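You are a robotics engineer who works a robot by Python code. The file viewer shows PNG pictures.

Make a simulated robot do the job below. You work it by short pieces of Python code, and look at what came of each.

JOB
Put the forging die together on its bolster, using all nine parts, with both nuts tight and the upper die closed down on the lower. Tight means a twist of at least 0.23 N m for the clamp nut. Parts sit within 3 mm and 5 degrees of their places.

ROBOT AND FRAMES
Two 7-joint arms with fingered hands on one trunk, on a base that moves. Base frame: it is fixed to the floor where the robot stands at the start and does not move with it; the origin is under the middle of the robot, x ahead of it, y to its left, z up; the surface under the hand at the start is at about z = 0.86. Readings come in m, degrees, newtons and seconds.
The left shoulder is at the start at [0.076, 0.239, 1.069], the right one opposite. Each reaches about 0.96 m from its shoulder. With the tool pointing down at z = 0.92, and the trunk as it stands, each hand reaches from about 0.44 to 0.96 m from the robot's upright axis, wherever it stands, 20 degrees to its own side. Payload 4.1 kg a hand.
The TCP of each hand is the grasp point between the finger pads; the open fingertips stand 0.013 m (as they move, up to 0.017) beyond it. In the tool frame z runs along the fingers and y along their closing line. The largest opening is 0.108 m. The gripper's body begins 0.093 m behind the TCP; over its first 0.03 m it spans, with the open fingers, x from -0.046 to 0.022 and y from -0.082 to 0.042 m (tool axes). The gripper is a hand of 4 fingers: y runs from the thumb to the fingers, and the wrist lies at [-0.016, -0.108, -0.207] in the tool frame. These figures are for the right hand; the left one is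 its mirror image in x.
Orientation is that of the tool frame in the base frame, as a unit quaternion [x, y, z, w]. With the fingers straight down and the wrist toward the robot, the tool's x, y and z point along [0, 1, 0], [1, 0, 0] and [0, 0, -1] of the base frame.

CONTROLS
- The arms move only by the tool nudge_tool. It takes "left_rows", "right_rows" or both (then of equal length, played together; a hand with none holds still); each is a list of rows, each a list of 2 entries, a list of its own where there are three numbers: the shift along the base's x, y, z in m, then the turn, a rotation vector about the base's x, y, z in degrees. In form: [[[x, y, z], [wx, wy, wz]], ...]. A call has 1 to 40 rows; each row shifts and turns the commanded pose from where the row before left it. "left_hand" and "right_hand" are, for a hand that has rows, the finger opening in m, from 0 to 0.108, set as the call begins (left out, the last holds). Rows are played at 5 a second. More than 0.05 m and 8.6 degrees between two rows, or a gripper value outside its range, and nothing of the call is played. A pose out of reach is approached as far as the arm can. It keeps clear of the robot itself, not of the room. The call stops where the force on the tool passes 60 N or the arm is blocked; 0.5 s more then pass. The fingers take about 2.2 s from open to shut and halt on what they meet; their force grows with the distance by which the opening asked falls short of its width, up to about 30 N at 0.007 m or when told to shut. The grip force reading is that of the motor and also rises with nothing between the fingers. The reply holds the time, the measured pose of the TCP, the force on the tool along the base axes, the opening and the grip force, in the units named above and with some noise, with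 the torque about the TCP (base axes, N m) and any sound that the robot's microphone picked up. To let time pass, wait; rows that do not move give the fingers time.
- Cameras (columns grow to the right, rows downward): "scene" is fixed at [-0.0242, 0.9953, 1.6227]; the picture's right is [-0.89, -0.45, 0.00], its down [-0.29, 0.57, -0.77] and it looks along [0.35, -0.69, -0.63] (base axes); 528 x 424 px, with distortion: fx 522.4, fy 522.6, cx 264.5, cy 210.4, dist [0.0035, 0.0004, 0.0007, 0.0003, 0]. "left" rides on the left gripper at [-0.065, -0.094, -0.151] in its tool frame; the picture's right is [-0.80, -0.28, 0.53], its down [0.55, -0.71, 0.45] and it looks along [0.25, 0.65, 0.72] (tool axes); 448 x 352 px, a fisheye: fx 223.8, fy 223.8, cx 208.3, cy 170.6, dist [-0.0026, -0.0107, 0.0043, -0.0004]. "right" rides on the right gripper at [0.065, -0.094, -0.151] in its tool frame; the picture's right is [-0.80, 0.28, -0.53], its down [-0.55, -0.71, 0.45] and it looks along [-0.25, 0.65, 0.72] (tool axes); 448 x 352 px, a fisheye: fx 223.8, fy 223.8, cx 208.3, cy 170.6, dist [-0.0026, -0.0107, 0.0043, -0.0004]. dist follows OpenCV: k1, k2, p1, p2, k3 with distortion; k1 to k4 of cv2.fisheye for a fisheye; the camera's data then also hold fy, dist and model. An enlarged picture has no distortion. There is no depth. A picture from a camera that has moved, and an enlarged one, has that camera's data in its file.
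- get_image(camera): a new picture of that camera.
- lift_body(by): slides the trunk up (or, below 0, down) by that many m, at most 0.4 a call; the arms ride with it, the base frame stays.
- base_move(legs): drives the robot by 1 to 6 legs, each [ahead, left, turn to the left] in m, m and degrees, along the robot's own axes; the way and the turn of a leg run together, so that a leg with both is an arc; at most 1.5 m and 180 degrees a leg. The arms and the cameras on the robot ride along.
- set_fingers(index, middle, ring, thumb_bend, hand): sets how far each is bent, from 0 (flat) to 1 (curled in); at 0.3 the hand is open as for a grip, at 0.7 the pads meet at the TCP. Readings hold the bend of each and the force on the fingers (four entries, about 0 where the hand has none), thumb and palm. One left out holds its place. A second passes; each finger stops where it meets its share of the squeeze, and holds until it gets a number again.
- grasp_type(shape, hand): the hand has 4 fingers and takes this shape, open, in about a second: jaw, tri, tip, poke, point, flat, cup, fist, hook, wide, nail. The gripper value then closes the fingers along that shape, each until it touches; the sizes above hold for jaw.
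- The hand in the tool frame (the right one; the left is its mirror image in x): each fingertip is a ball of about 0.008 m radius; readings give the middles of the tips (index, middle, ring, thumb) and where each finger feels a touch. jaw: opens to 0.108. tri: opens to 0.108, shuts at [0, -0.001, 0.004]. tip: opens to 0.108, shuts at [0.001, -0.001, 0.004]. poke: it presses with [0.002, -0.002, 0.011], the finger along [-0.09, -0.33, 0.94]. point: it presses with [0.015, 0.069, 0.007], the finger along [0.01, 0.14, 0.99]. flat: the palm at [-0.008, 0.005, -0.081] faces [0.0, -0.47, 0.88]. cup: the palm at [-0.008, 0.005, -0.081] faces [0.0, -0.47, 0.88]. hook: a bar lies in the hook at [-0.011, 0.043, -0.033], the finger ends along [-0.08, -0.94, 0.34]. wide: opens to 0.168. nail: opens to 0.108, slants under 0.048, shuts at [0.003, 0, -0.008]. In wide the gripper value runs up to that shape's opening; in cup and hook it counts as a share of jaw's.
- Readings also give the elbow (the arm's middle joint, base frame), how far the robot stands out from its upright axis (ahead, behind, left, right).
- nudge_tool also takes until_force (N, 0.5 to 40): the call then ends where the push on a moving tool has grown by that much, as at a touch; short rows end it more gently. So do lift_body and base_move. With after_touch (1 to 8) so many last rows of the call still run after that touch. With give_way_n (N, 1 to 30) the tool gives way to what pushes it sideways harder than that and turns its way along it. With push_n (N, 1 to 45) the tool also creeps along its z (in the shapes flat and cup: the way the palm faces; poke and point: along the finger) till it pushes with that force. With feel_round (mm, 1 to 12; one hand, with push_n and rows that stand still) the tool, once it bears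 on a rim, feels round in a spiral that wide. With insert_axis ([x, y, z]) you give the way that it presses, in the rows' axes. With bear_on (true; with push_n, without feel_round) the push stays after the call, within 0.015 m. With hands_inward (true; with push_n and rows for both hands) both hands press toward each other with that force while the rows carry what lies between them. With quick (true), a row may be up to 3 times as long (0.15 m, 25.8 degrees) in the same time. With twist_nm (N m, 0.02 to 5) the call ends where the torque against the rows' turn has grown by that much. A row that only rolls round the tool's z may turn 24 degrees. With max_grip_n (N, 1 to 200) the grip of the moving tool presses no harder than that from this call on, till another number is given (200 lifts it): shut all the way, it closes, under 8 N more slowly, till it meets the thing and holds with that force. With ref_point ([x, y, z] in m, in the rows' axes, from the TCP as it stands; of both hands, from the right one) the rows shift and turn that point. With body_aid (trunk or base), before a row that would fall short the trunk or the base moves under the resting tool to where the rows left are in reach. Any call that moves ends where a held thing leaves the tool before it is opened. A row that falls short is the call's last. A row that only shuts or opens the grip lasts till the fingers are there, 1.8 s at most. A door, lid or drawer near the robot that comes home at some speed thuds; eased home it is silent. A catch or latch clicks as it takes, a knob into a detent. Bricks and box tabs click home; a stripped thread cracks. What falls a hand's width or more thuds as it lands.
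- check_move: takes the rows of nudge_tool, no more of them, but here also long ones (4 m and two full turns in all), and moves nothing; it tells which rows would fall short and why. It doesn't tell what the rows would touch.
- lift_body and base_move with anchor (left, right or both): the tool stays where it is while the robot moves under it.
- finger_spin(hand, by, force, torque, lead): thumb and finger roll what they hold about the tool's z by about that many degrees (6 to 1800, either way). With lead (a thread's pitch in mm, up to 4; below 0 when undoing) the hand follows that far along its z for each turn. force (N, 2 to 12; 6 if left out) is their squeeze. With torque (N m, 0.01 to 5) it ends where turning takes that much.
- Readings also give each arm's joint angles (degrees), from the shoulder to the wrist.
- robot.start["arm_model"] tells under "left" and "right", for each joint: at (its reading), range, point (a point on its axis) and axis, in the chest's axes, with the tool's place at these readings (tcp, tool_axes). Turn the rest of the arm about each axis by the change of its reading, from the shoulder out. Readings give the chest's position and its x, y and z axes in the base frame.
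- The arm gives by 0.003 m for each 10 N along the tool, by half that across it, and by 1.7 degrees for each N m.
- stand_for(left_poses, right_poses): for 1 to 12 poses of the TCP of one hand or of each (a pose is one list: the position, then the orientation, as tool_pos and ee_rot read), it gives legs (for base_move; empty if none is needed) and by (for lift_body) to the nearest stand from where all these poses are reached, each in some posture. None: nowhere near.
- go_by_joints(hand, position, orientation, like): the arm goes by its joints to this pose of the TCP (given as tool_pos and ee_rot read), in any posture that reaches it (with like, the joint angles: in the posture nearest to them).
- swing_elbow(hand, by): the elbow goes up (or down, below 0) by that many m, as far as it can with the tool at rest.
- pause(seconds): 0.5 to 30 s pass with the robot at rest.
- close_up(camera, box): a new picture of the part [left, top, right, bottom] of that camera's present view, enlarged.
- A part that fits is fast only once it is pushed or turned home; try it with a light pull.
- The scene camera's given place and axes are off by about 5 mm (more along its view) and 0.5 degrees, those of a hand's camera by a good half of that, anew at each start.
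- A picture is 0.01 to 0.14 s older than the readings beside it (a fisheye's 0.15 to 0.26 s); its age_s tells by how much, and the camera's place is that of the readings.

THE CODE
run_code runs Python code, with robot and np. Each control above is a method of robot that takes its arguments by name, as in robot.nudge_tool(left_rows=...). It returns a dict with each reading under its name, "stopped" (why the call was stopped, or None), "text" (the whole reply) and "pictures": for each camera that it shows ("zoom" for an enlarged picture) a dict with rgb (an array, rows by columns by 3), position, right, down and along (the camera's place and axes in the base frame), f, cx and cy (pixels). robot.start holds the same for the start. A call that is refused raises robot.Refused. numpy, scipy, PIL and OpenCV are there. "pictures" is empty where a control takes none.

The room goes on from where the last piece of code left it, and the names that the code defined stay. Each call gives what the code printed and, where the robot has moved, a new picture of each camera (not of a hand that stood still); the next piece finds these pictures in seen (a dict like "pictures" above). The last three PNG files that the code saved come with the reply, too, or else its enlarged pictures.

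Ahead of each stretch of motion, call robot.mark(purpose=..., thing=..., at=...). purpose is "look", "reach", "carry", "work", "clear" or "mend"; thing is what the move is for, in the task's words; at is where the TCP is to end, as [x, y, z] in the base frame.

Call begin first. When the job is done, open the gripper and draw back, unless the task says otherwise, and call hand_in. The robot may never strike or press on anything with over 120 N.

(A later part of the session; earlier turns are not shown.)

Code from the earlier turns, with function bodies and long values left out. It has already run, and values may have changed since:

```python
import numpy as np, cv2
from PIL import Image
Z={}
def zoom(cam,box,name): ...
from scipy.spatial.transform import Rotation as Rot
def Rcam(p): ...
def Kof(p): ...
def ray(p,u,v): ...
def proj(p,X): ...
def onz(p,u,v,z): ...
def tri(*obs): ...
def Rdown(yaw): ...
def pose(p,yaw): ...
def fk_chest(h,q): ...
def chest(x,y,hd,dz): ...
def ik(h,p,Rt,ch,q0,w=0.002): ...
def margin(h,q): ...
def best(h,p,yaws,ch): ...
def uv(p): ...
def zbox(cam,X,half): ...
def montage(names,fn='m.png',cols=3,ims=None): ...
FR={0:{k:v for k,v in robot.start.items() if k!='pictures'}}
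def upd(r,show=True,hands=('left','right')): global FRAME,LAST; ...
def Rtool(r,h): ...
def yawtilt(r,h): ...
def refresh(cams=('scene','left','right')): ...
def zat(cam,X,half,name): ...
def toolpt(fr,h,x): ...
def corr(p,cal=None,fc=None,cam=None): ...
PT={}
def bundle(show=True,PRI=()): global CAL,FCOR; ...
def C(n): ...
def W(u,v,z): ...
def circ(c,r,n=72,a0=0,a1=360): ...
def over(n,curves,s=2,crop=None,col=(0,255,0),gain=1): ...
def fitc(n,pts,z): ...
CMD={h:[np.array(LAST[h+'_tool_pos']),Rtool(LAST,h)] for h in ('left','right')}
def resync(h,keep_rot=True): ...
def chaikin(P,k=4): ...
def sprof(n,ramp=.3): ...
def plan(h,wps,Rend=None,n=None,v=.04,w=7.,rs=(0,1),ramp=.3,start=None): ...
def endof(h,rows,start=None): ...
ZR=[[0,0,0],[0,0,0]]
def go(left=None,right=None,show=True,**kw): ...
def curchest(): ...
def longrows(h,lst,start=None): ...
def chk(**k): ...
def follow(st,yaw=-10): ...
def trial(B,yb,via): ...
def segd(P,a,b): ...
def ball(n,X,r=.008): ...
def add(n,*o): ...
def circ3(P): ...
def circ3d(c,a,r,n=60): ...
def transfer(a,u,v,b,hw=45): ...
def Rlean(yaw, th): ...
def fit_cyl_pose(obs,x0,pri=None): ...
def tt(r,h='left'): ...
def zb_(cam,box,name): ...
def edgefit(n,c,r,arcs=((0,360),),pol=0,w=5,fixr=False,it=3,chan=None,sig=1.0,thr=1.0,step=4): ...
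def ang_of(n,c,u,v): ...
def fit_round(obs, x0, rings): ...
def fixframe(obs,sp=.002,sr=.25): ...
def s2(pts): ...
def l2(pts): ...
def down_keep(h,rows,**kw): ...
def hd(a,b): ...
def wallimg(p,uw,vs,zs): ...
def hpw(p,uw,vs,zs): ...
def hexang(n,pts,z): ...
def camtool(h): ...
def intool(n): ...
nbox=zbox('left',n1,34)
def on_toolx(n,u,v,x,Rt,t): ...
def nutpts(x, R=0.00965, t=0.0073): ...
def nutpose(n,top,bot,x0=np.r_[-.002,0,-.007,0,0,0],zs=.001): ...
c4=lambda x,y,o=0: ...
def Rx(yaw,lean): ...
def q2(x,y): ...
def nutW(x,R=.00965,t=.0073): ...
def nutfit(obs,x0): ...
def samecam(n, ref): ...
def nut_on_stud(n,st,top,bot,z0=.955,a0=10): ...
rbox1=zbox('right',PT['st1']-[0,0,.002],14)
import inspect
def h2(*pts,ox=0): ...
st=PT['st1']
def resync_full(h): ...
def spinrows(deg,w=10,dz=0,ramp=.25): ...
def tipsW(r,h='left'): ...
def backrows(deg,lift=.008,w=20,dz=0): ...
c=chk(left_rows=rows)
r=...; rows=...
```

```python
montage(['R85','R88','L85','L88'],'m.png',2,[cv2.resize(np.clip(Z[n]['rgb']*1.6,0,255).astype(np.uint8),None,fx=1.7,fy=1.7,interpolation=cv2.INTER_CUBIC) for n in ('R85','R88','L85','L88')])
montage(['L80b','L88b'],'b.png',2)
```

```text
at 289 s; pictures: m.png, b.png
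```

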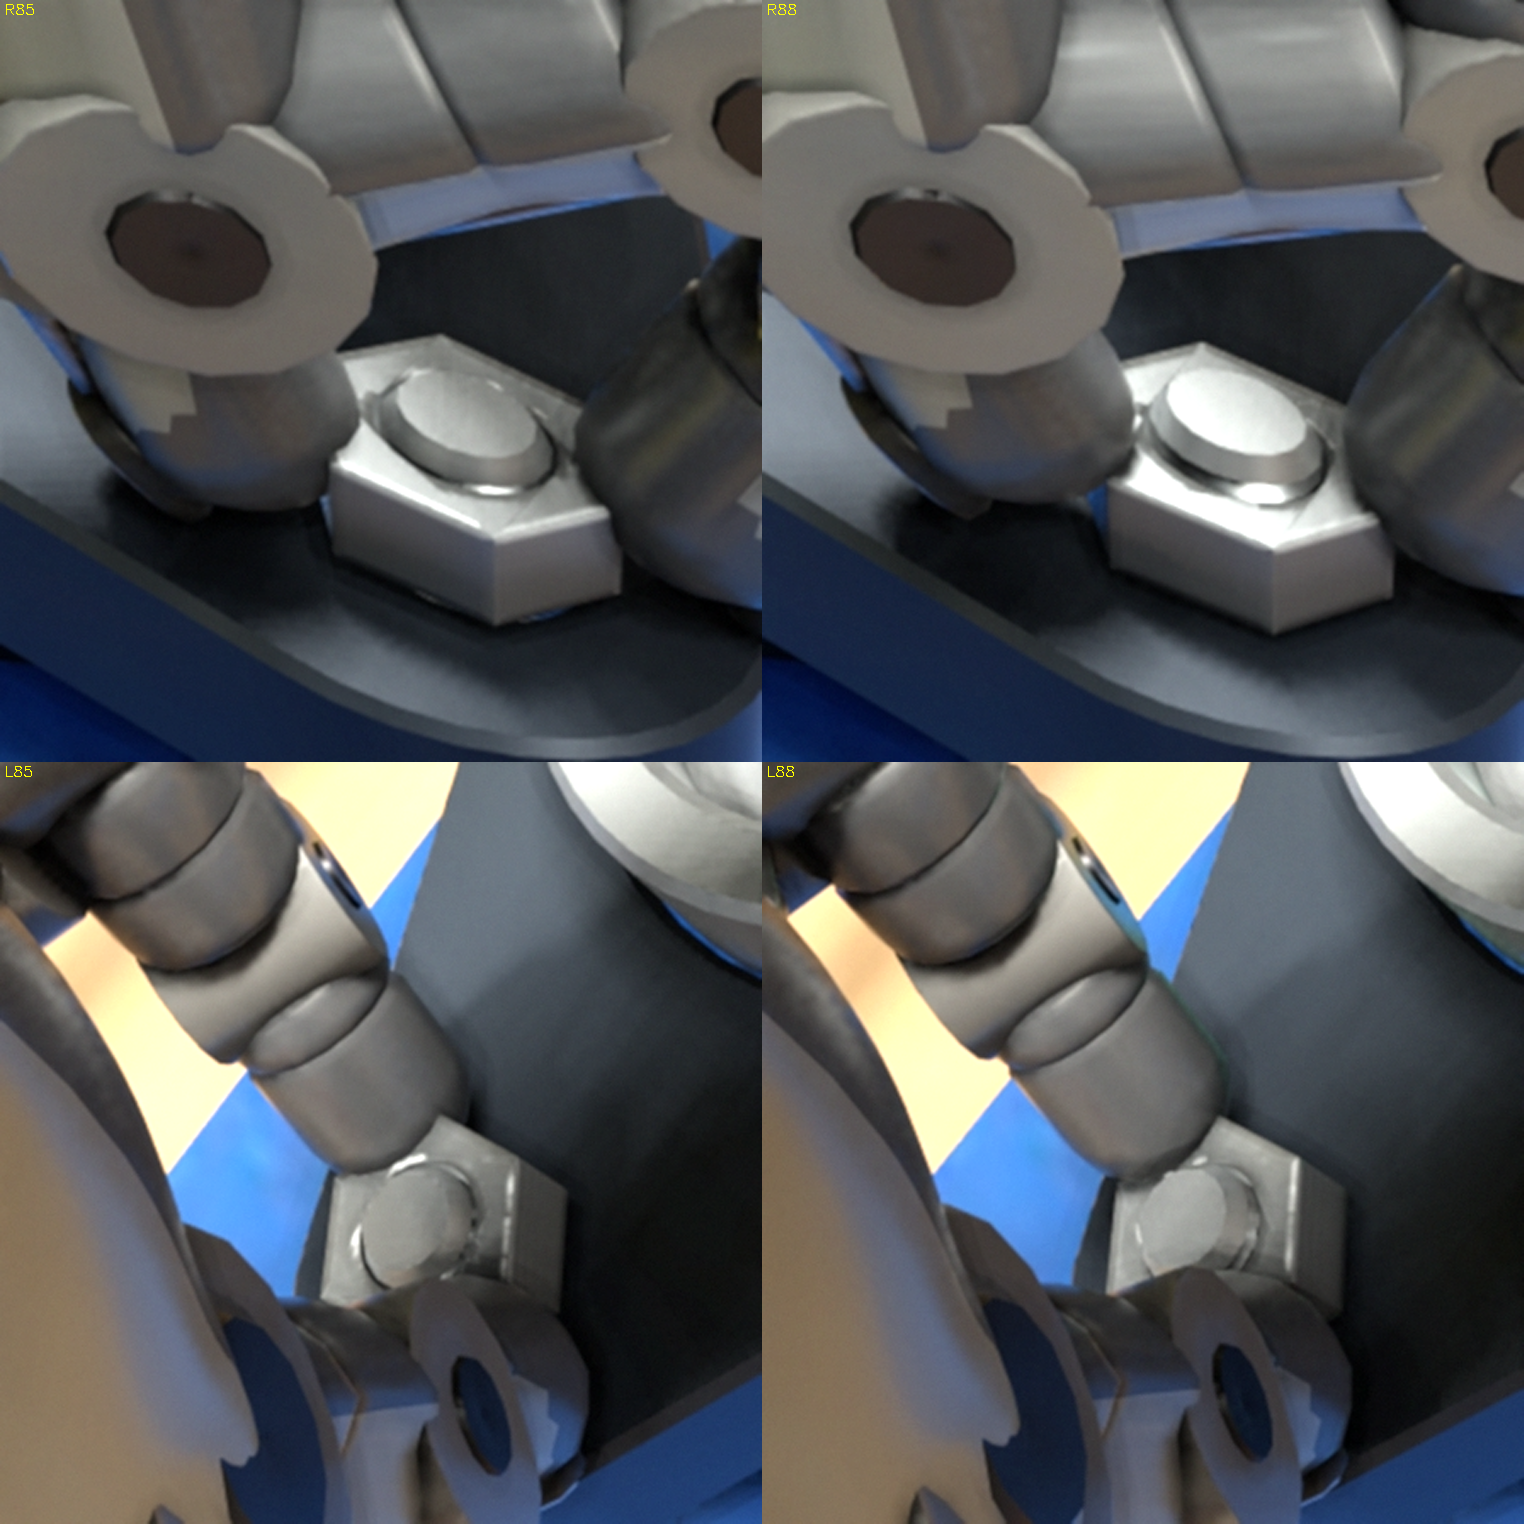

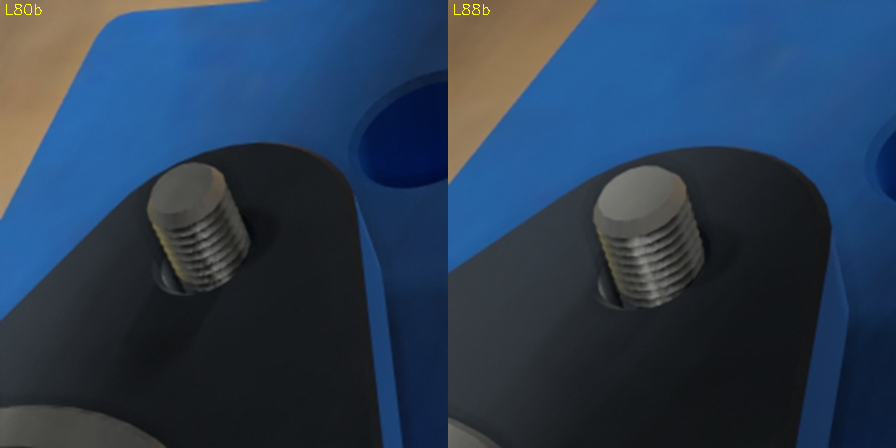

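```python
for d in (30,45,60,75): print(d,chk(left_rows=spinrows(-d,w=8)))
p=C('R88')
def h17(*pts,ox=0): return [np.array([(x-ox+.5)/1.7-.5,(y+.5)/1.7-.5]) for x,y in pts]
# stud top centre vs nut top centre in the same picture
for n,stud,ox,top,bot in (('R85',(467,410),0,[(441,335),(495,541),(611,516),(334,463)],[(495,626),(621,593),(334,557)]),('R88',(1236,410),762,[(1201,343),(1274,550),(1380,518),(1110,478)],[(1274,634),(1394,595),(1110,565)])):
    d=h17(stud,ox=ox)[0]-proj(C(n),st)
    print(n,d,nut_on_stud(n,st,[q-d for q in h17(*top,ox=ox)],[q-d for q in h17(*bot,ox=ox)],z0=.951,a0=27))
```

```text
30 ['every row is in reach']
45 ['every row is in reach']
60 ['every row is in reach']
75 ['every row is in reach']
R85 [-1.6397  1.4631] (np.float64(0.9515131438239712), np.float64(27.10085084230785), array([ 0.2,  4. , -0.6,  1.5,  6. , -1.7, -1. ,  4.2, -0.6, -1.7, -1.8, -1.2,  1.4, -2.2,  0. , -0.2]))
R88 [2.478  1.4631] (np.float64(0.9509554026174167), np.float64(30.249279422740297), array([ 0.5,  2.3, -0.8,  0.6,  7.8, -1.7, -0.9,  2.6, -1. , -2.3, -2.4, -1.4,  1.4, -0. ,  0.3, -0.2]))
at 289 s; pictures: scene
```

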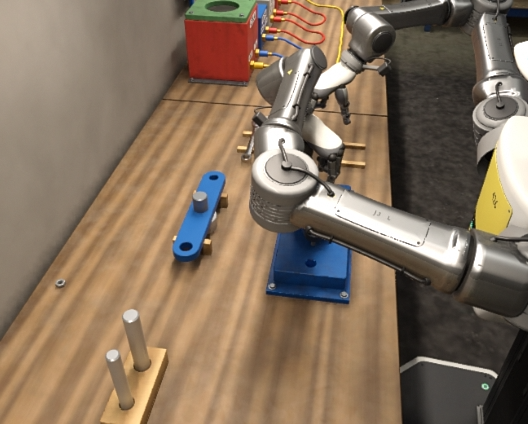

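```python
r=go(spinrows(-50,w=6)+[ZR],twist_nm=0.12); tt(r)
if r['stopped']: resync_full('left')
refresh()
zb_('right',rbox1,'R89'); samecam('R89','R74nut'); zb_('left',nbox,'L89'); zat('left',PT['st2']-[0,0,.01],16,'L89b')
montage(['R89','L89','L89b'],'m.png',3,[np.clip(Z[n]['rgb']*1.5,0,255).astype(np.uint8) for n in ('R89','L89','L89b')])
```

```text
t 291.4 stopped: None frame 89
   ["left joints allow a turn about the tool's z of: [30.0, -200.0]"]
  left [0.2774 0.1219 0.9573] yaw/tilt [124.33  -1.05   1.47] F [-3.1, 1.2, 3.8] M [-0.02, 0.03, 0.05] open 0.0111 grip 5.0 ff [6.2, 0.1, 0.1, 0.0, 3.5, 0.0]
   cmd [0.2772 0.122  0.9567] meas-cmd mm [ 0.2 -0.1  0.6] rot [-0.18 -0.07 -0.07] elbow [0.2064, 0.3279, 1.2443] q [117.7, 10.6, -83.4, 88.4, 134.0, -110.6, -149.7]
   tips [[-0.0001, 0.0151, 0.005], [0.0098, -0.0033, -0.0589], [0.027, -0.0059, -0.0671], [-0.0002, -0.0132, 0.0037]] touch [[-0.0006, 0.0097, 0.0065], None, None, [0.0003, -0.0069, 0.0061]] meanF None
at 291 s; pictures: scene, left, m.png
```

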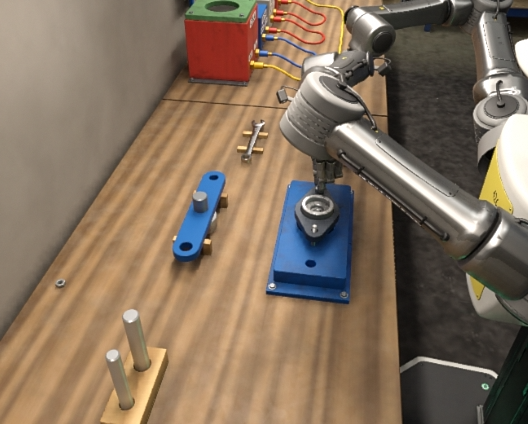

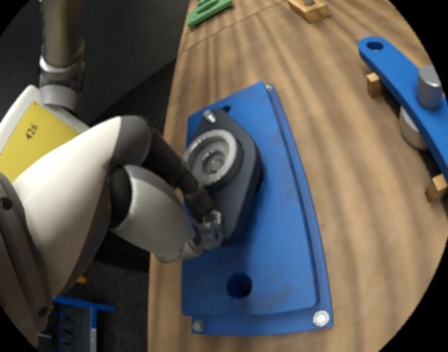

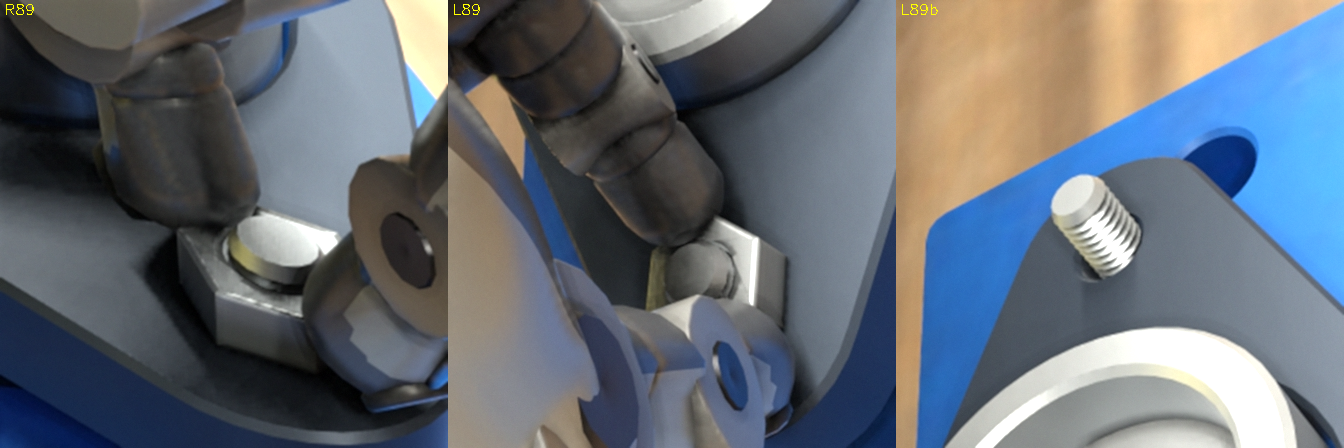

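```python
for f in range(58,80):
    r=FR[f]
    if r.get('left_shape')=='nail': print(f,r['t'],r['left_tool_pos'],yawtilt(r,'left'),'op',r['left_opening'],'g',r['left_grasp_force'],np.array(r['left_fingertips'])[[0,3]].tolist(),r.get('left_touch'))
names=[n for n in Z if Z[n].get('frame',0)>=58 and Z[n].get('frame',0)<=78]; print([(n,Z[n]['cam'],Z[n]['frame']) for n in names])
```

```text
62 134.2 [0.5969, 0.479, 0.9476] [10.14 -0.18  0.15] op 0.1081 g 0.0 [[-0.0012, 0.0619, 0.003], [0.0063, -0.0604, 0.0016]] None
63 138.1 [0.6598, 0.4854, 0.8855] [39.69 -0.31  0.15] op 0.0275 g 0.2 [[-0.0015, 0.021, -0.0082], [0.0001, -0.022, -0.0091]] None
64 140.2 [0.6611, 0.4832, 0.8601] [39.69 -0.26  0.25] op 0.0277 g 0.1 [[-0.0022, 0.0206, -0.0078], [0.0001, -0.022, -0.0091]] [[-0.0053, 0.0173, 0.0013], None, None, None]
65 142.2 [0.6613, 0.4831, 0.8596] [39.69 -0.26  0.25] op 0.014 g 4.9 [[-0.0033, 0.0138, -0.0081], [-0.0014, -0.0146, -0.0088]] [[-0.0038, 0.0092, -0.0055], None, None, [-0.0011, -0.0088, -0.0072]]
66 143.2 [0.6599, 0.4818, 0.8748] [39.69 -0.26  0.25] op 0.0122 g 4.8 [[-0.0021, 0.0126, -0.0081], [-0.0012, -0.0135, -0.009]] [[-0.001, 0.0082, -0.0041], None, None, [0.0008, -0.0089, -0.0009]]
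67 144.7 [0.6607, 0.4815, 0.8651] [39.69 -0.26  0.25] op 0.0125 g 5.3 [[-0.0021, 0.0126, -0.0081], [-0.0012, -0.0135, -0.009]] [[-0.0021, 0.0072, -0.0047], None, None, [0.0001, -0.009, -0.0016]]
68 146.3 [0.6604, 0.4829, 0.8634] [39.69 -0.26  0.25] op 0.0257 g 0.0 [[-0.0016, 0.02, -0.0083], [0.0, -0.0211, -0.009]] None
69 146.8 [0.6604, 0.4829, 0.8635] [39.69 -0.26  0.25] op 0.0257 g 0.1 [[-0.0016, 0.02, -0.0083], [0.0, -0.0211, -0.009]] None
70 148.6 [0.661, 0.4826, 0.8608] [39.79  1.5   1.58] op 0.0253 g 0.0 [[-0.0016, 0.02, -0.0083], [0.0, -0.0211, -0.009]] [None, None, None, [-0.0039, -0.0168, 0.0008]]
71 151.1 [0.6614, 0.4813, 0.8586] [39.79  1.65  1.63] op 0.0155 g 9.1 [[-0.0021, 0.0139, -0.0089], [-0.0013, -0.0148, -0.0099]] [[-0.0031, 0.009, -0.0076], None, None, [-0.0015, -0.0079, -0.0068]]
72 152.5 [0.6609, 0.4822, 0.868] [39.79  1.65  1.63] op 0.0126 g 8.9 [[-0.0031, 0.0142, -0.0078], [-0.0012, -0.0139, -0.0087]] [[-0.0027, 0.0088, -0.0056], None, None, [-0.001, -0.0085, -0.0068]]
73 153.5 [0.6614, 0.482, 0.8679] [39.79  1.65  1.63] op 0.0126 g 9.0 [[-0.0031, 0.0142, -0.0078], [-0.0012, -0.0139, -0.0087]] [[-0.0029, 0.0088, -0.0068], None, None, [-0.0015, -0.0084, -0.0074]]
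74 159.7 [0.2772, 0.1269, 0.961] [-20.05   3.71  -1.31] op 0.0096 g 9.1 [[-0.003, 0.0117, -0.0079], [-0.0004, -0.0132, -0.0088]] [[-0.0006, 0.0094, -0.0011], None, None, [0.0004, -0.0075, -0.0016]]
75 162.6 [0.2785, 0.127, 0.956] [-20.05   3.87  -1.34] op 0.0081 g 5.0 [[-0.0026, 0.0123, -0.0069], [-0.0012, -0.0132, -0.0083]] [[-0.0006, 0.0093, 0.0001], None, None, [-0.0009, -0.0084, 0.0002]]
76 163.1 [0.2785, 0.1272, 0.9559] [-20.05   3.87  -1.34] op 0.0085 g 4.1 [[-0.0024, 0.0122, -0.0068], [-0.0013, -0.0129, -0.0094]] [[-0.0012, 0.0085, 0.0002], None, None, [0.0, -0.007, -0.0005]]
77 165.3 [0.277, 0.1218, 0.9576] [-20.04   0.19   0.13] op 0.0284 g 0.1 [[-0.0019, 0.0224, -0.0074], [0.0004, -0.0226, -0.0086]] None
[('t0', 'left', 71), ('t1', 'left', 72), ('t2', 'left', 73), ('R59bol', 'right', 59), ('S59bol', 'scene', 59), ('R61bol', 'right', 61), ('S61bol', 'scene', 61), ('L63n1', 'left', 63), ('S63n1', 'scene', 63), ('L64n1', 'left', 64), ('L65n1', 'left', 65), ('L66n1', 'left', 66), ('S66n1', 'scene', 66), ('S73n1', 'scene', 73), ('L74nut', 'left', 74), ('R74nut', 'right', 74), ('S74nut', 'scene', 74), ('L74st2', 'left', 74), ('L74h2', 'left', 74), ('L74b', 'left', 74), ('R74b', 'right', 74), ('R74h2', 'right', 74), ('R74upR', 'right', 74), ('R74shank', 'right', 74), ('R74upL', 'right', 74), ('L76', 'left', 76), ('R76', 'right', 74), ('R79', 'right', 74), ('R80', 'right', 74), ('R81', 'right', 74), ('R82', 'right', 74), ('R83', 'right', 74), ('R85', 'right', 74), ('R86', 'right', 74), ('R88', 'right', 74), ('R89', 'right', 74)]
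at 291 s; pictures: none, as the robot has not moved
```

```python
montage(['R74nut','R76','L65n1','t0','t2','L74nut'],'m.png',3,[np.clip(Z[n]['rgb']*1.5,0,255).astype(np.uint8) for n in ['R74nut','R76','L65n1','t0','t2','L74nut']])
zb_('right',[40,30,110,100],'R89w'); Image.fromarray(cv2.resize(np.clip(Z['R89w']['rgb']*1.3,0,255).astype(np.uint8),None,fx=2,fy=2,interpolation=cv2.INTER_CUBIC)).save('b.png')
```

```text
at 291 s; pictures: m.png, b.png
```

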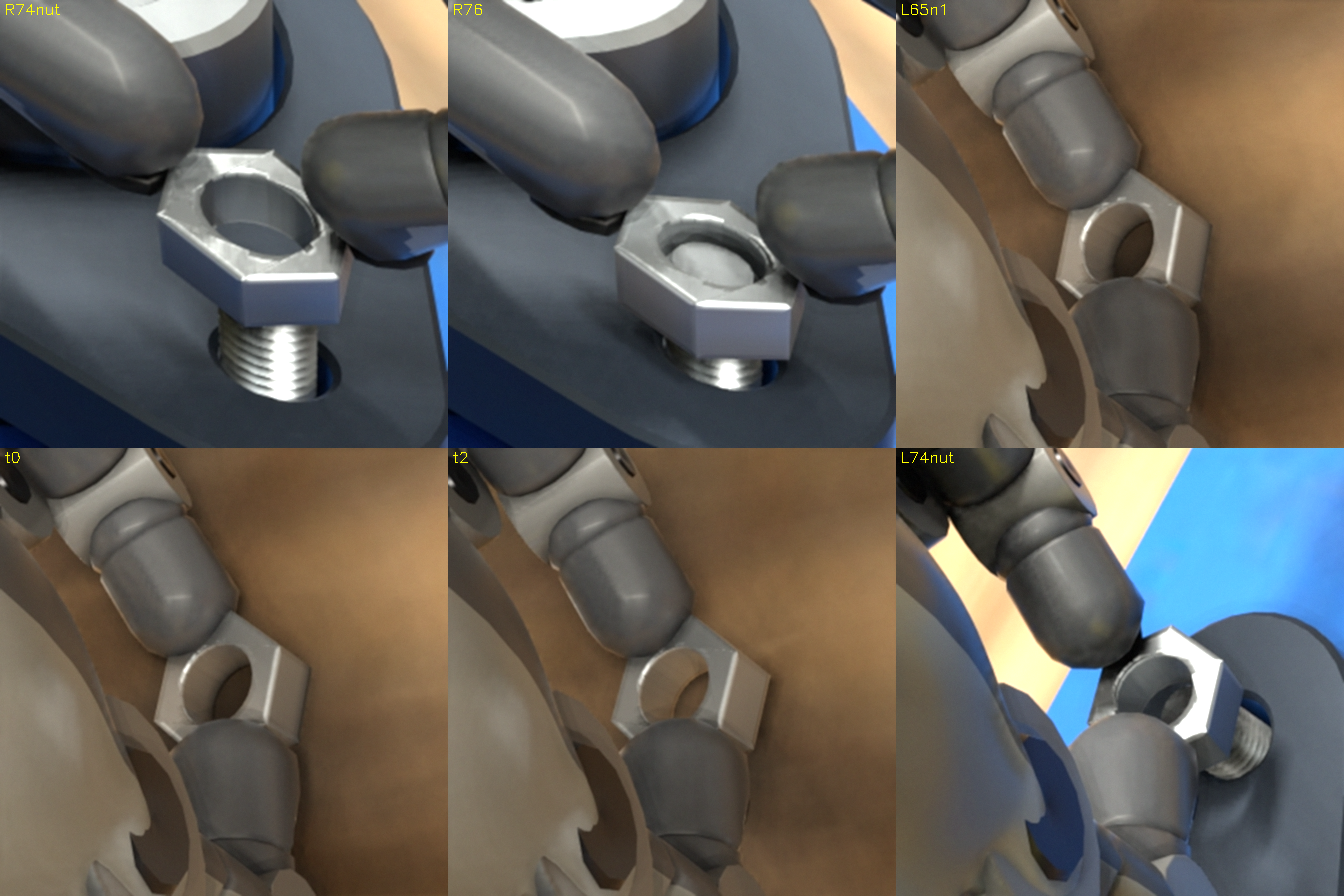

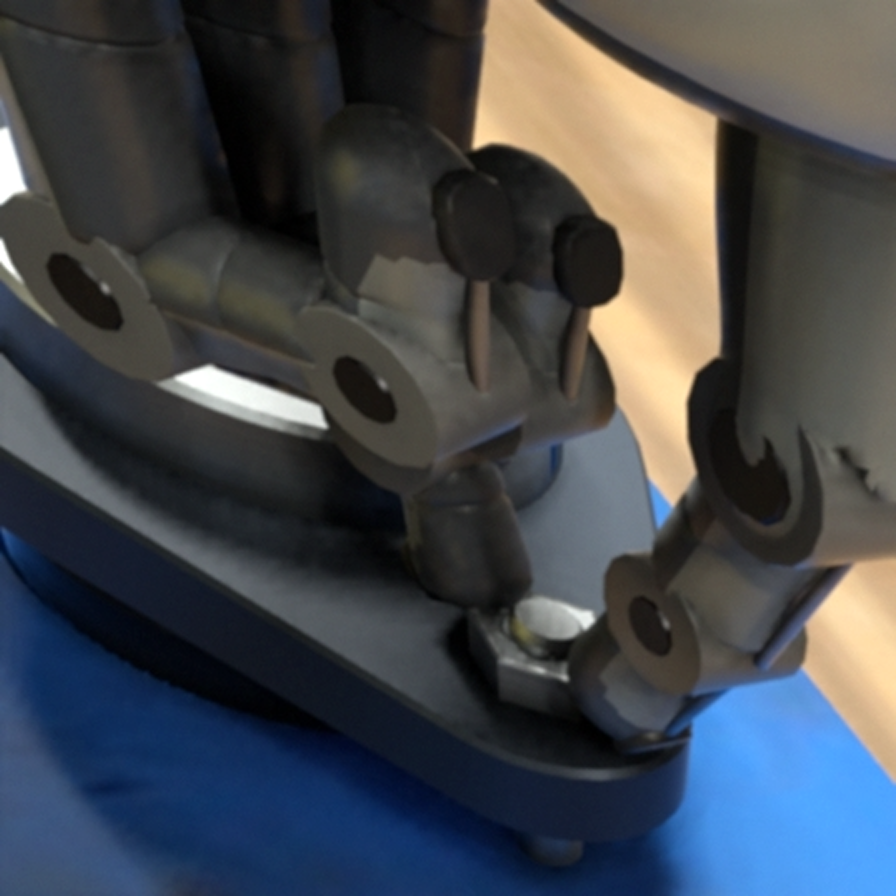

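```python
robot.mark(purpose='reach',thing='first clamp nut',at=[0.2772,0.122,0.941])
y_now=124.4-360
rows=[ZR]+[[[0,0,.005],[0,0,2.]],[[0,0,.007],[0,0,6.]],[[0,0,.005],[0,0,8.4]]]
rest=(-115-y_now)-16.4; an=np.array([14,18,19,19,16,11,5.]); an*=rest/an.sum(); rows+=[[[0,0,0],[0,0,float(a)]] for a in an]
c=chk(left_rows=rows); print(c,an)
if c==['every row is in reach']:
    r=go(rows,left_hand=0.024)
    r=robot.grasp_type(shape='nail',hand='left'); upd(r,hands=('left',)); tt(r)
    refresh()
    zb_('right',rbox1,'R91'); samecam('R91','R74nut'); zat('left',st-[0,0,.004],14,'L91')
    montage(['R91','L91'],'m.png',2,[over(n,[],gain=1.5) for n in ('R91','L91')])
```

```text
['every row is in reach'] [14.302  18.3882 19.4098 19.4098 16.3451 11.2373  5.1078]
t 295.3 stopped: None frame 90
   ["left joints allow a turn about the tool's z of: [150.0, -80.0]"]
  left [0.2779 0.1211 0.9725] yaw/tilt [-114.7    -1.47   -1.9 ] F [0.0, 0.6, -0.8] M [0.02, -0.03, -0.03] open 0.0258 grip 0.1 ff [0.0, 0.0, 0.0, 0.0, 0.1, 0.0]
   cmd [0.2772 0.122  0.9737] meas-cmd mm [ 0.7 -0.9 -1.2] rot [-0.09  0.64  0.28] elbow [0.1795, 0.516, 1.2455] q [109.1, 37.6, -81.3, 107.0, 141.3, -53.0, -49.8]
t 296.2 stopped: None frame 91
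  left [0.2778 0.1211 0.9723] yaw/tilt [-115.06   -1.23   -1.84] F [0.2, 0.5, -0.3] M [-0.02, -0.01, -0.03] open 0.1034 grip 0.0 ff [0.0, 0.0, 0.0, 0.0, 0.0, 0.0]
   tips [[-0.0002, 0.0577, 0.0036], [0.0088, -0.0037, -0.0502], [0.0267, -0.0071, -0.0606], [0.0076, -0.0598, 0.0015]] touch None meanF None
at 296 s; pictures: scene, left, m.png
```

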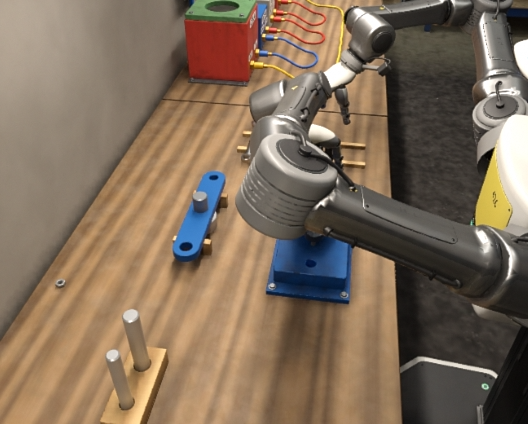

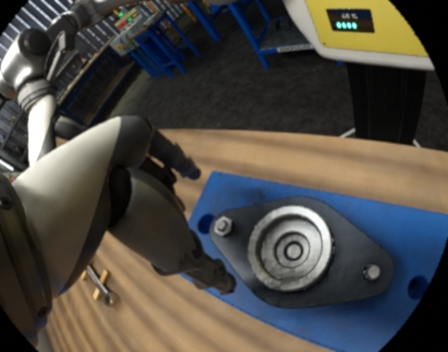

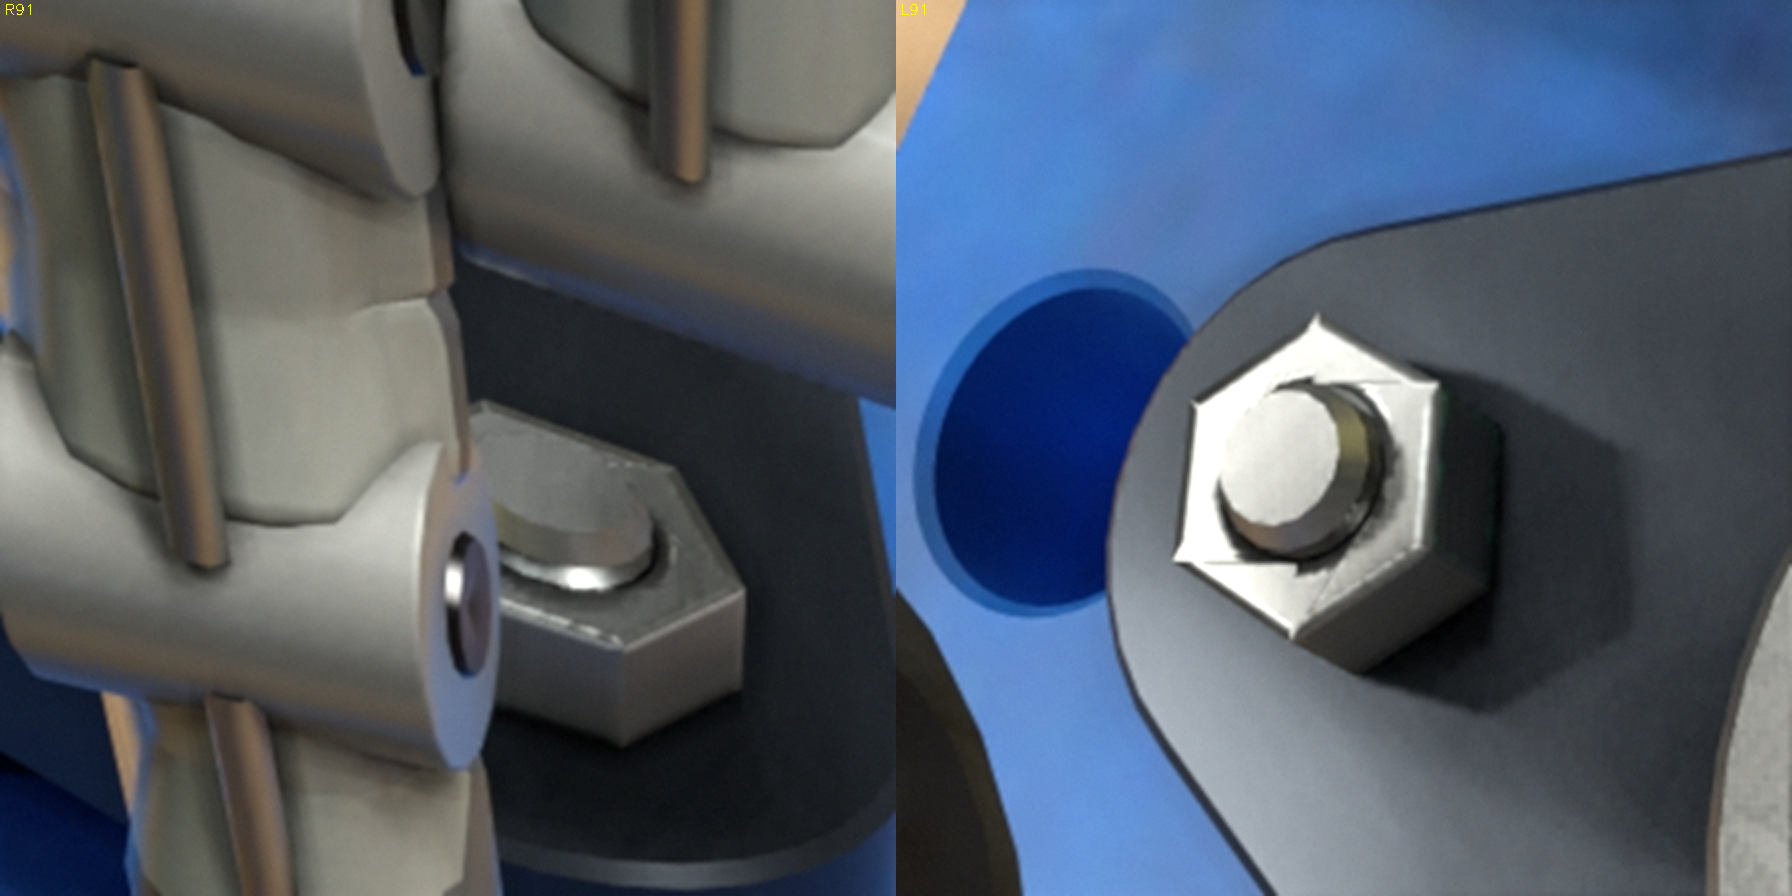

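```python
z,a,res=nut_on_stud('R91',st,h2((483,400),(670,464),(746,590),(623,648)),h2((623,746),(742,692)),z0=.951,a0=38); print(z,a,res)
fl=(a+30+30)%60-30; print('flat normal',fl, fl-120)
yg=min(fl-120,-115)
rows=plan('left',[[.2772,.122,.953]],Rx(yg,2.3),n=8)+[ZR]
print(chk(left_rows=rows))
r=go(rows,left_hand=0.027); tt(r)
refresh(('right','left'))
zb_('right',[50,55,94,99],'R92'); zb_('left',nbox,'L92'); zat('left',st,34,'L92w')
montage(['R92','L92','L92w'],'m.png',3,[np.clip(Z[n]['rgb']*1.4,0,255).astype(np.uint8) for n in ('R92','L92','L92w')])
```

```text
0.9508407707756049 39.18014602149092 [-0.2  2.   1.7  3.3 -1.3 -0.3  0.8  0.2  0.2 -2.5 -1.3 -5.7 -0.  -0.2]
flat normal 9.180146021490913 -110.81985397850909
['every row is in reach']
t 298.3 stopped: None frame 92
   ["left joints allow a turn about the tool's z of: [150.0, -80.0]"]
  left [0.2792 0.1203 0.9491] yaw/tilt [-115.06   -1.23   -1.84] F [-0.5, 0.1, 0.1] M [0.02, 0.02, 0.01] open 0.0276 grip 0.1 ff [0.1, 0.1, 0.0, 0.0, 0.0, 0.0]
   cmd [0.2772 0.122  0.953 ] meas-cmd mm [ 2.  -1.7 -3.9] rot [ 0.24  0.26 -0.08] elbow [0.1846, 0.5172, 1.2301] q [107.4, 36.9, -82.4, 108.0, 139.1, -51.2, -49.9]
   tips [[-0.0019, 0.0217, -0.0082], [0.0088, -0.0037, -0.0502], [0.0267, -0.0071, -0.0606], [0.0005, -0.0233, -0.0095]] touch None meanF None
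at 298 s; pictures: scene, left, m.png
```

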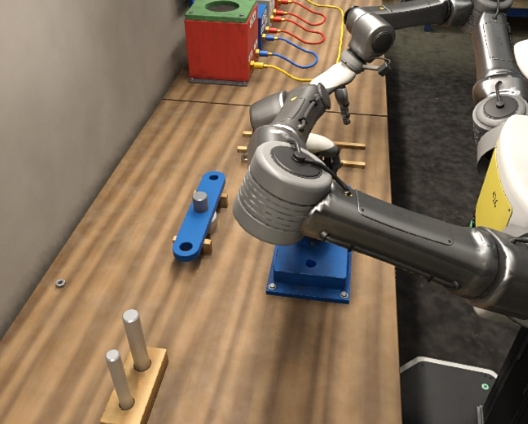

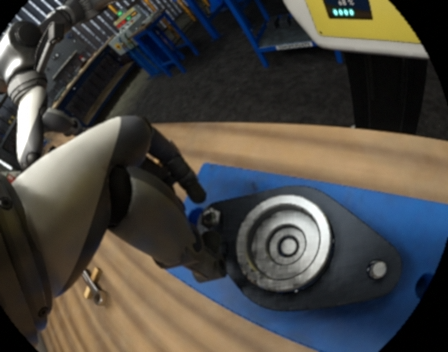

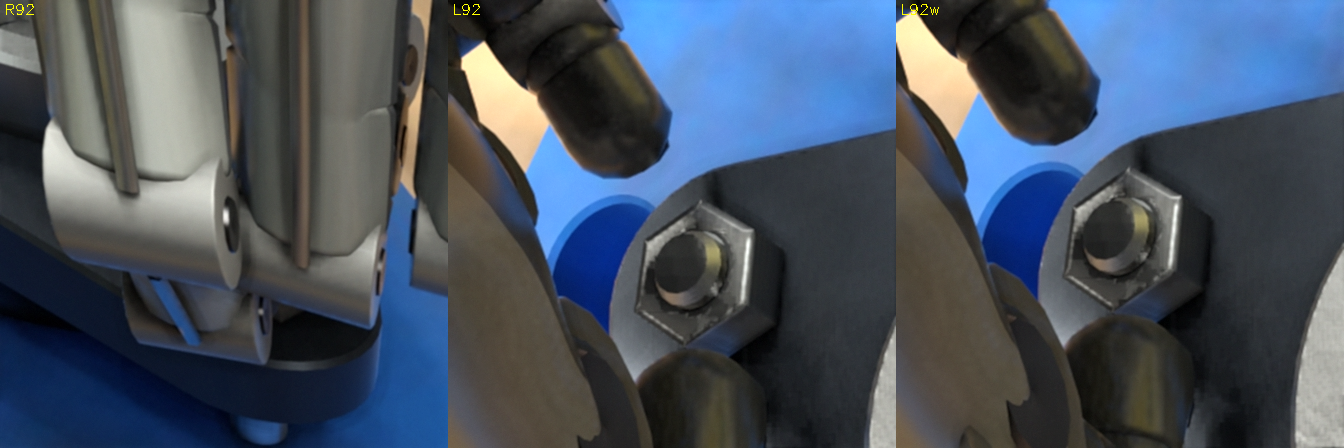

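```python
def in_tool_at(n,px,zw,h='left',tcpz=None):
    # point seen at pixel px, lying at world height zw -> tool frame (camera rides on the hand)
    p=intool(n); r=FR[Z[n]['frame']]; Rt=Rtool(r,h); o,d=ray(p,*px) if len(inspect.signature(ray).parameters)==3 else ray(p,px)
    tz=tcpz if tcpz is not None else r[h+'_tool_pos'][2]
    oz=tz+Rt.apply(o)[2]; dz=Rt.apply(d)[2]; X=o+d*(zw-oz)/dz
    return X,Rt.apply(X)
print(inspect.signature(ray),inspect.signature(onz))
try:
    for tz in (.949,.951,.953): print(tz,in_tool_at('L92',(238,262),.9542,tcpz=tz))
    for tz in (.955,.957): print('L86',tz,in_tool_at('L86',((1356-896)/2,572/2),.9542,tcpz=tz))
except Exception as e:
    import traceback; traceback.print_exc(); print(ray(intool('L92'),238,262))
```

```text
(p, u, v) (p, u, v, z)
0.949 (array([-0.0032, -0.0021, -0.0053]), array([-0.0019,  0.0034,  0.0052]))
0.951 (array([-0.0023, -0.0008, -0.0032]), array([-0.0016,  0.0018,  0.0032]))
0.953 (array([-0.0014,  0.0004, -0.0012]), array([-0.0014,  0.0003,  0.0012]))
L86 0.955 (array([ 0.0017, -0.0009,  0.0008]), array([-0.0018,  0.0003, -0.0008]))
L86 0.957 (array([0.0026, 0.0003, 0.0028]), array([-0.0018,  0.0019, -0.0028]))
at 298 s; pictures: none, as the robot has not moved
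```

```python
rows=[[[0,0,-.003],[0,0,0]]]*2+[[[0,0,-.0015],[0,0,0]]]*7
r=down_keep('left',rows,until_force=2.5)
print(r['left_tool_pos'],r['left_touch'] if 'left_touch' in r else None)
refresh(('right','left'))
zb_('right',[50,55,94,99],'R93'); zb_('left',nbox,'L93')
montage(['R93','L93'],'m.png',2,[np.clip(Z[n]['rgb']*1.4,0,255).astype(np.uint8) for n in ('R93','L93')])
```

```text
t 300.0 stopped: stopped in row 6 (left hand): the force on the tool changed by as much as was asked; the commanded pose now lies on the row's line, as far along as the tool got frame 93
   ["left joints allow a turn about the tool's z of: [150.0, -80.0]", "stopped in row 6 (left hand): the force on the tool changed by as much as was asked; the commanded pose now lies on the row's line, as far along as the tool got"]
  left [0.2783 0.1208 0.9434] yaw/tilt [-114.95   -1.2    -1.73] F [0.2, -0.6, 2.7] M [0.01, 0.03, -0.01] open 0.0267 grip 0.1 ff [0.1, 0.0, 0.1, 0.0, 1.5, 0.0]
   cmd [0.2772 0.122  0.9365] meas-cmd mm [ 1.1 -1.2  6.9] rot [0.36 0.23 0.03] elbow [0.1866, 0.5151, 1.2319] q [107.1, 36.7, -83.2, 108.3, 138.8, -50.3, -50.1]
   tips [[-0.0019, 0.0217, -0.0082], [0.0088, -0.0037, -0.0502], [0.0267, -0.0071, -0.0606], [-0.0001, -0.0221, -0.0087]] touch [None, None, None, [-0.005, -0.0185, 0.0006]] meanF None
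[0.2783, 0.1208, 0.9434] [None, None, None, [-0.005, -0.0185, 0.0006]]
at 300 s; pictures: scene, left, m.png
```

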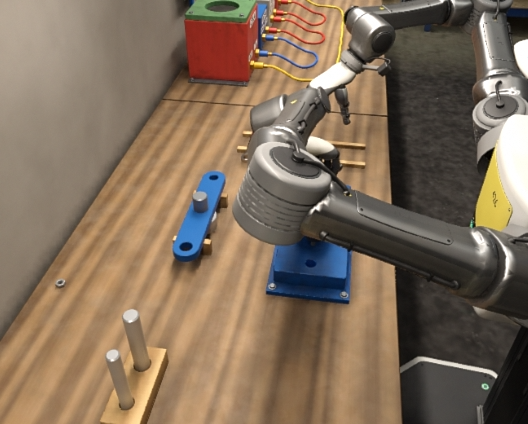

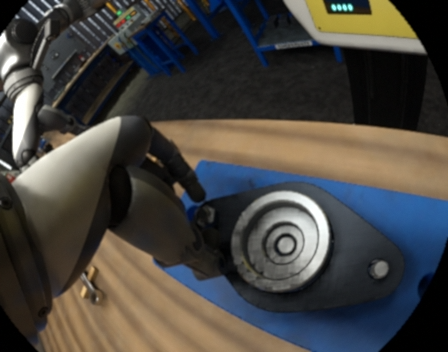

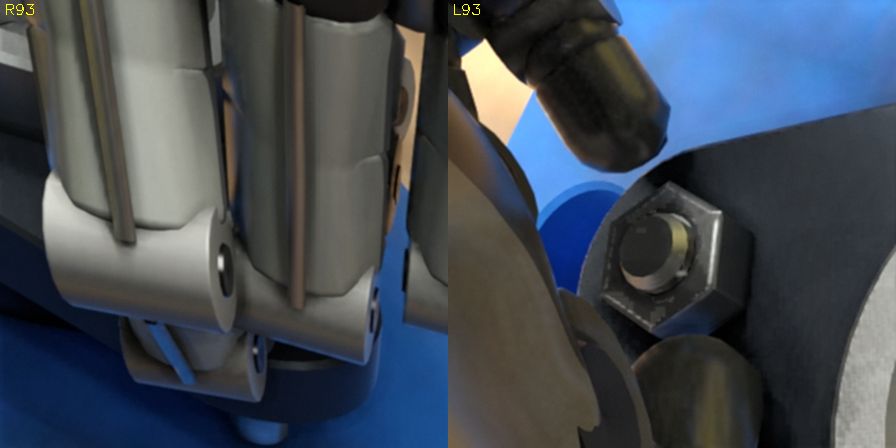

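```python
robot.mark(purpose='work',thing='first clamp nut',at=[0.2772,0.122,0.942])
xy=CMD['left'][0][:2].copy()
r=go([ZR]*4,left_hand=0.0,max_grip_n=28,push_n=4); CMD['left'][0][:2]=xy; tt(r)
refresh(('right','left'))
zb_('left',nbox,'L94')
montage(['L93','L94'],'m.png',2,[over(n,[],gain=2) for n in ('L93','L94')])
```

```text
t 302.7 stopped: None frame 94
   ["left joints allow a turn about the tool's z of: [150.0, -80.0]"]
  left [0.2776 0.1198 0.9436] yaw/tilt [-114.95   -1.2    -1.73] F [0.9, -1.8, 3.6] M [0.09, -0.03, -0.01] open 0.0124 grip 27.7 ff [24.7, 0.0, 0.0, 0.0, 24.0, 0.0]
   cmd [0.2772 0.122  0.9434] meas-cmd mm [ 0.4 -2.2  0.2] rot [0.36 0.23 0.03] elbow [0.1895, 0.513, 1.2308] q [107.1, 36.6, -83.1, 108.3, 138.6, -50.3, -50.0]
   tips [[-0.0024, 0.0104, -0.008], [0.0096, -0.0024, -0.0628], [0.0275, -0.0037, -0.071], [-0.0009, -0.0168, -0.009]] touch [[-0.002, 0.0071, -0.0059], None, None, [0.0013, -0.0103, -0.0038]] meanF [1.3, -1.99, 4.77]
at 303 s; pictures: scene, left, m.png
```

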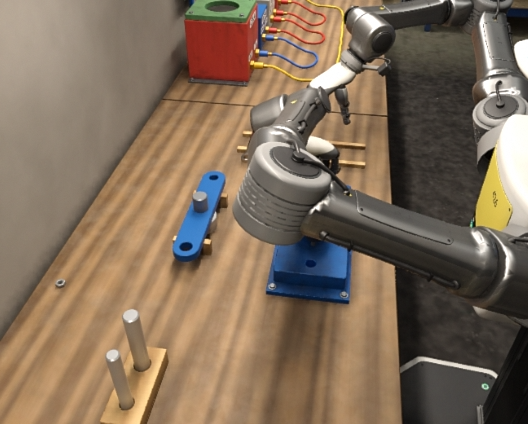

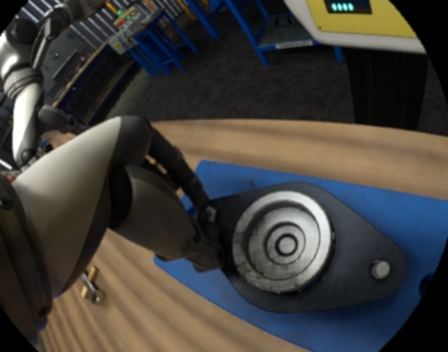

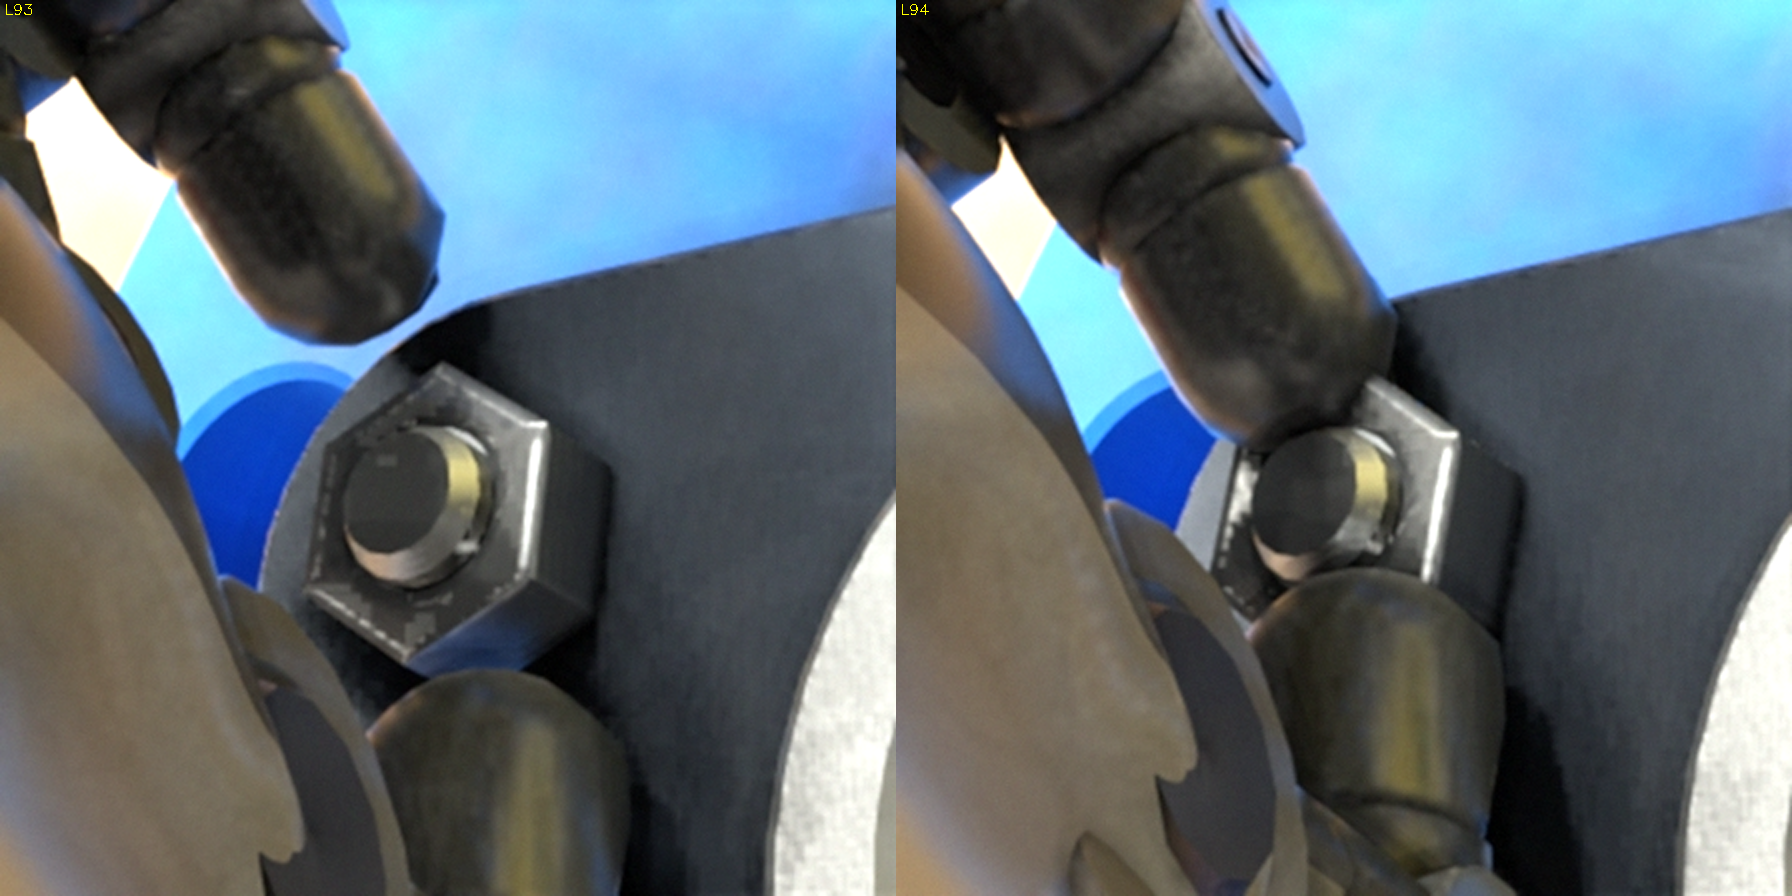

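```python
def turn_about(h,ct,deg,w=4,ramp=.15):
    p,R=CMD[h]; c=p+R.apply(ct); rows=spinrows(deg,w=w,ramp=ramp); a=0; q=p.copy()
    for r_ in rows:
        a+=r_[1][2]; qn=c+Rot.from_euler('z',a,degrees=True).apply(p-c); r_[0]=[float(x) for x in qn-q]; q=qn
    return rows
try: Rot
except NameError:
    from scipy.spatial.transform import Rotation as Rot
def stopsync(h,r):
    if r['stopped']: resync_full(h)
rows=turn_about('left',[-.001,-.0015,0],-90,w=4)
print(len(rows),chk(left_rows=rows))
r=go(rows,twist_nm=0.35); stopsync('left',r); tt(r)
refresh()
zb_('left',nbox,'L95'); zat('left',PT['st2']-[0,0,.01],16,'L95b'); zb_('right',rbox1,'R95')
montage(['L95','L95b','R95'],'m.png',3,[np.clip(Z[n]['rgb']*1.5,0,255).astype(np.uint8) for n in ('L95','L95b','R95')])
```

```text
26 ['every row is in reach']
t 308.4 stopped: None frame 95
   ["left joints allow a turn about the tool's z of: [60.0, -170.0]"]
  left [0.2745 0.1208 0.9438] yaw/tilt [155.1   -2.14   1.22] F [-4.6, -6.0, 5.2] M [0.01, -0.07, 0.01] open 0.0117 grip 28.1 ff [25.9, 0.0, 0.1, 0.1, 24.3, 0.1]
   cmd [0.2751 0.1235 0.9436] meas-cmd mm [-0.6 -2.7  0.2] rot [0.25 0.05 0.09] elbow [0.2282, 0.3653, 1.1956] q [107.8, 12.7, -76.3, 83.7, 139.0, -108.7, -121.0]
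   tips [[-0.0028, 0.0126, -0.0089], [0.0096, -0.0024, -0.0628], [0.0275, -0.0037, -0.071], [-0.0011, -0.0156, -0.0092]] touch [[-0.0022, 0.0083, -0.0065], None, None, [0.0016, -0.0095, -0.0032]] meanF None
at 308 s; pictures: scene, left, m.png
```

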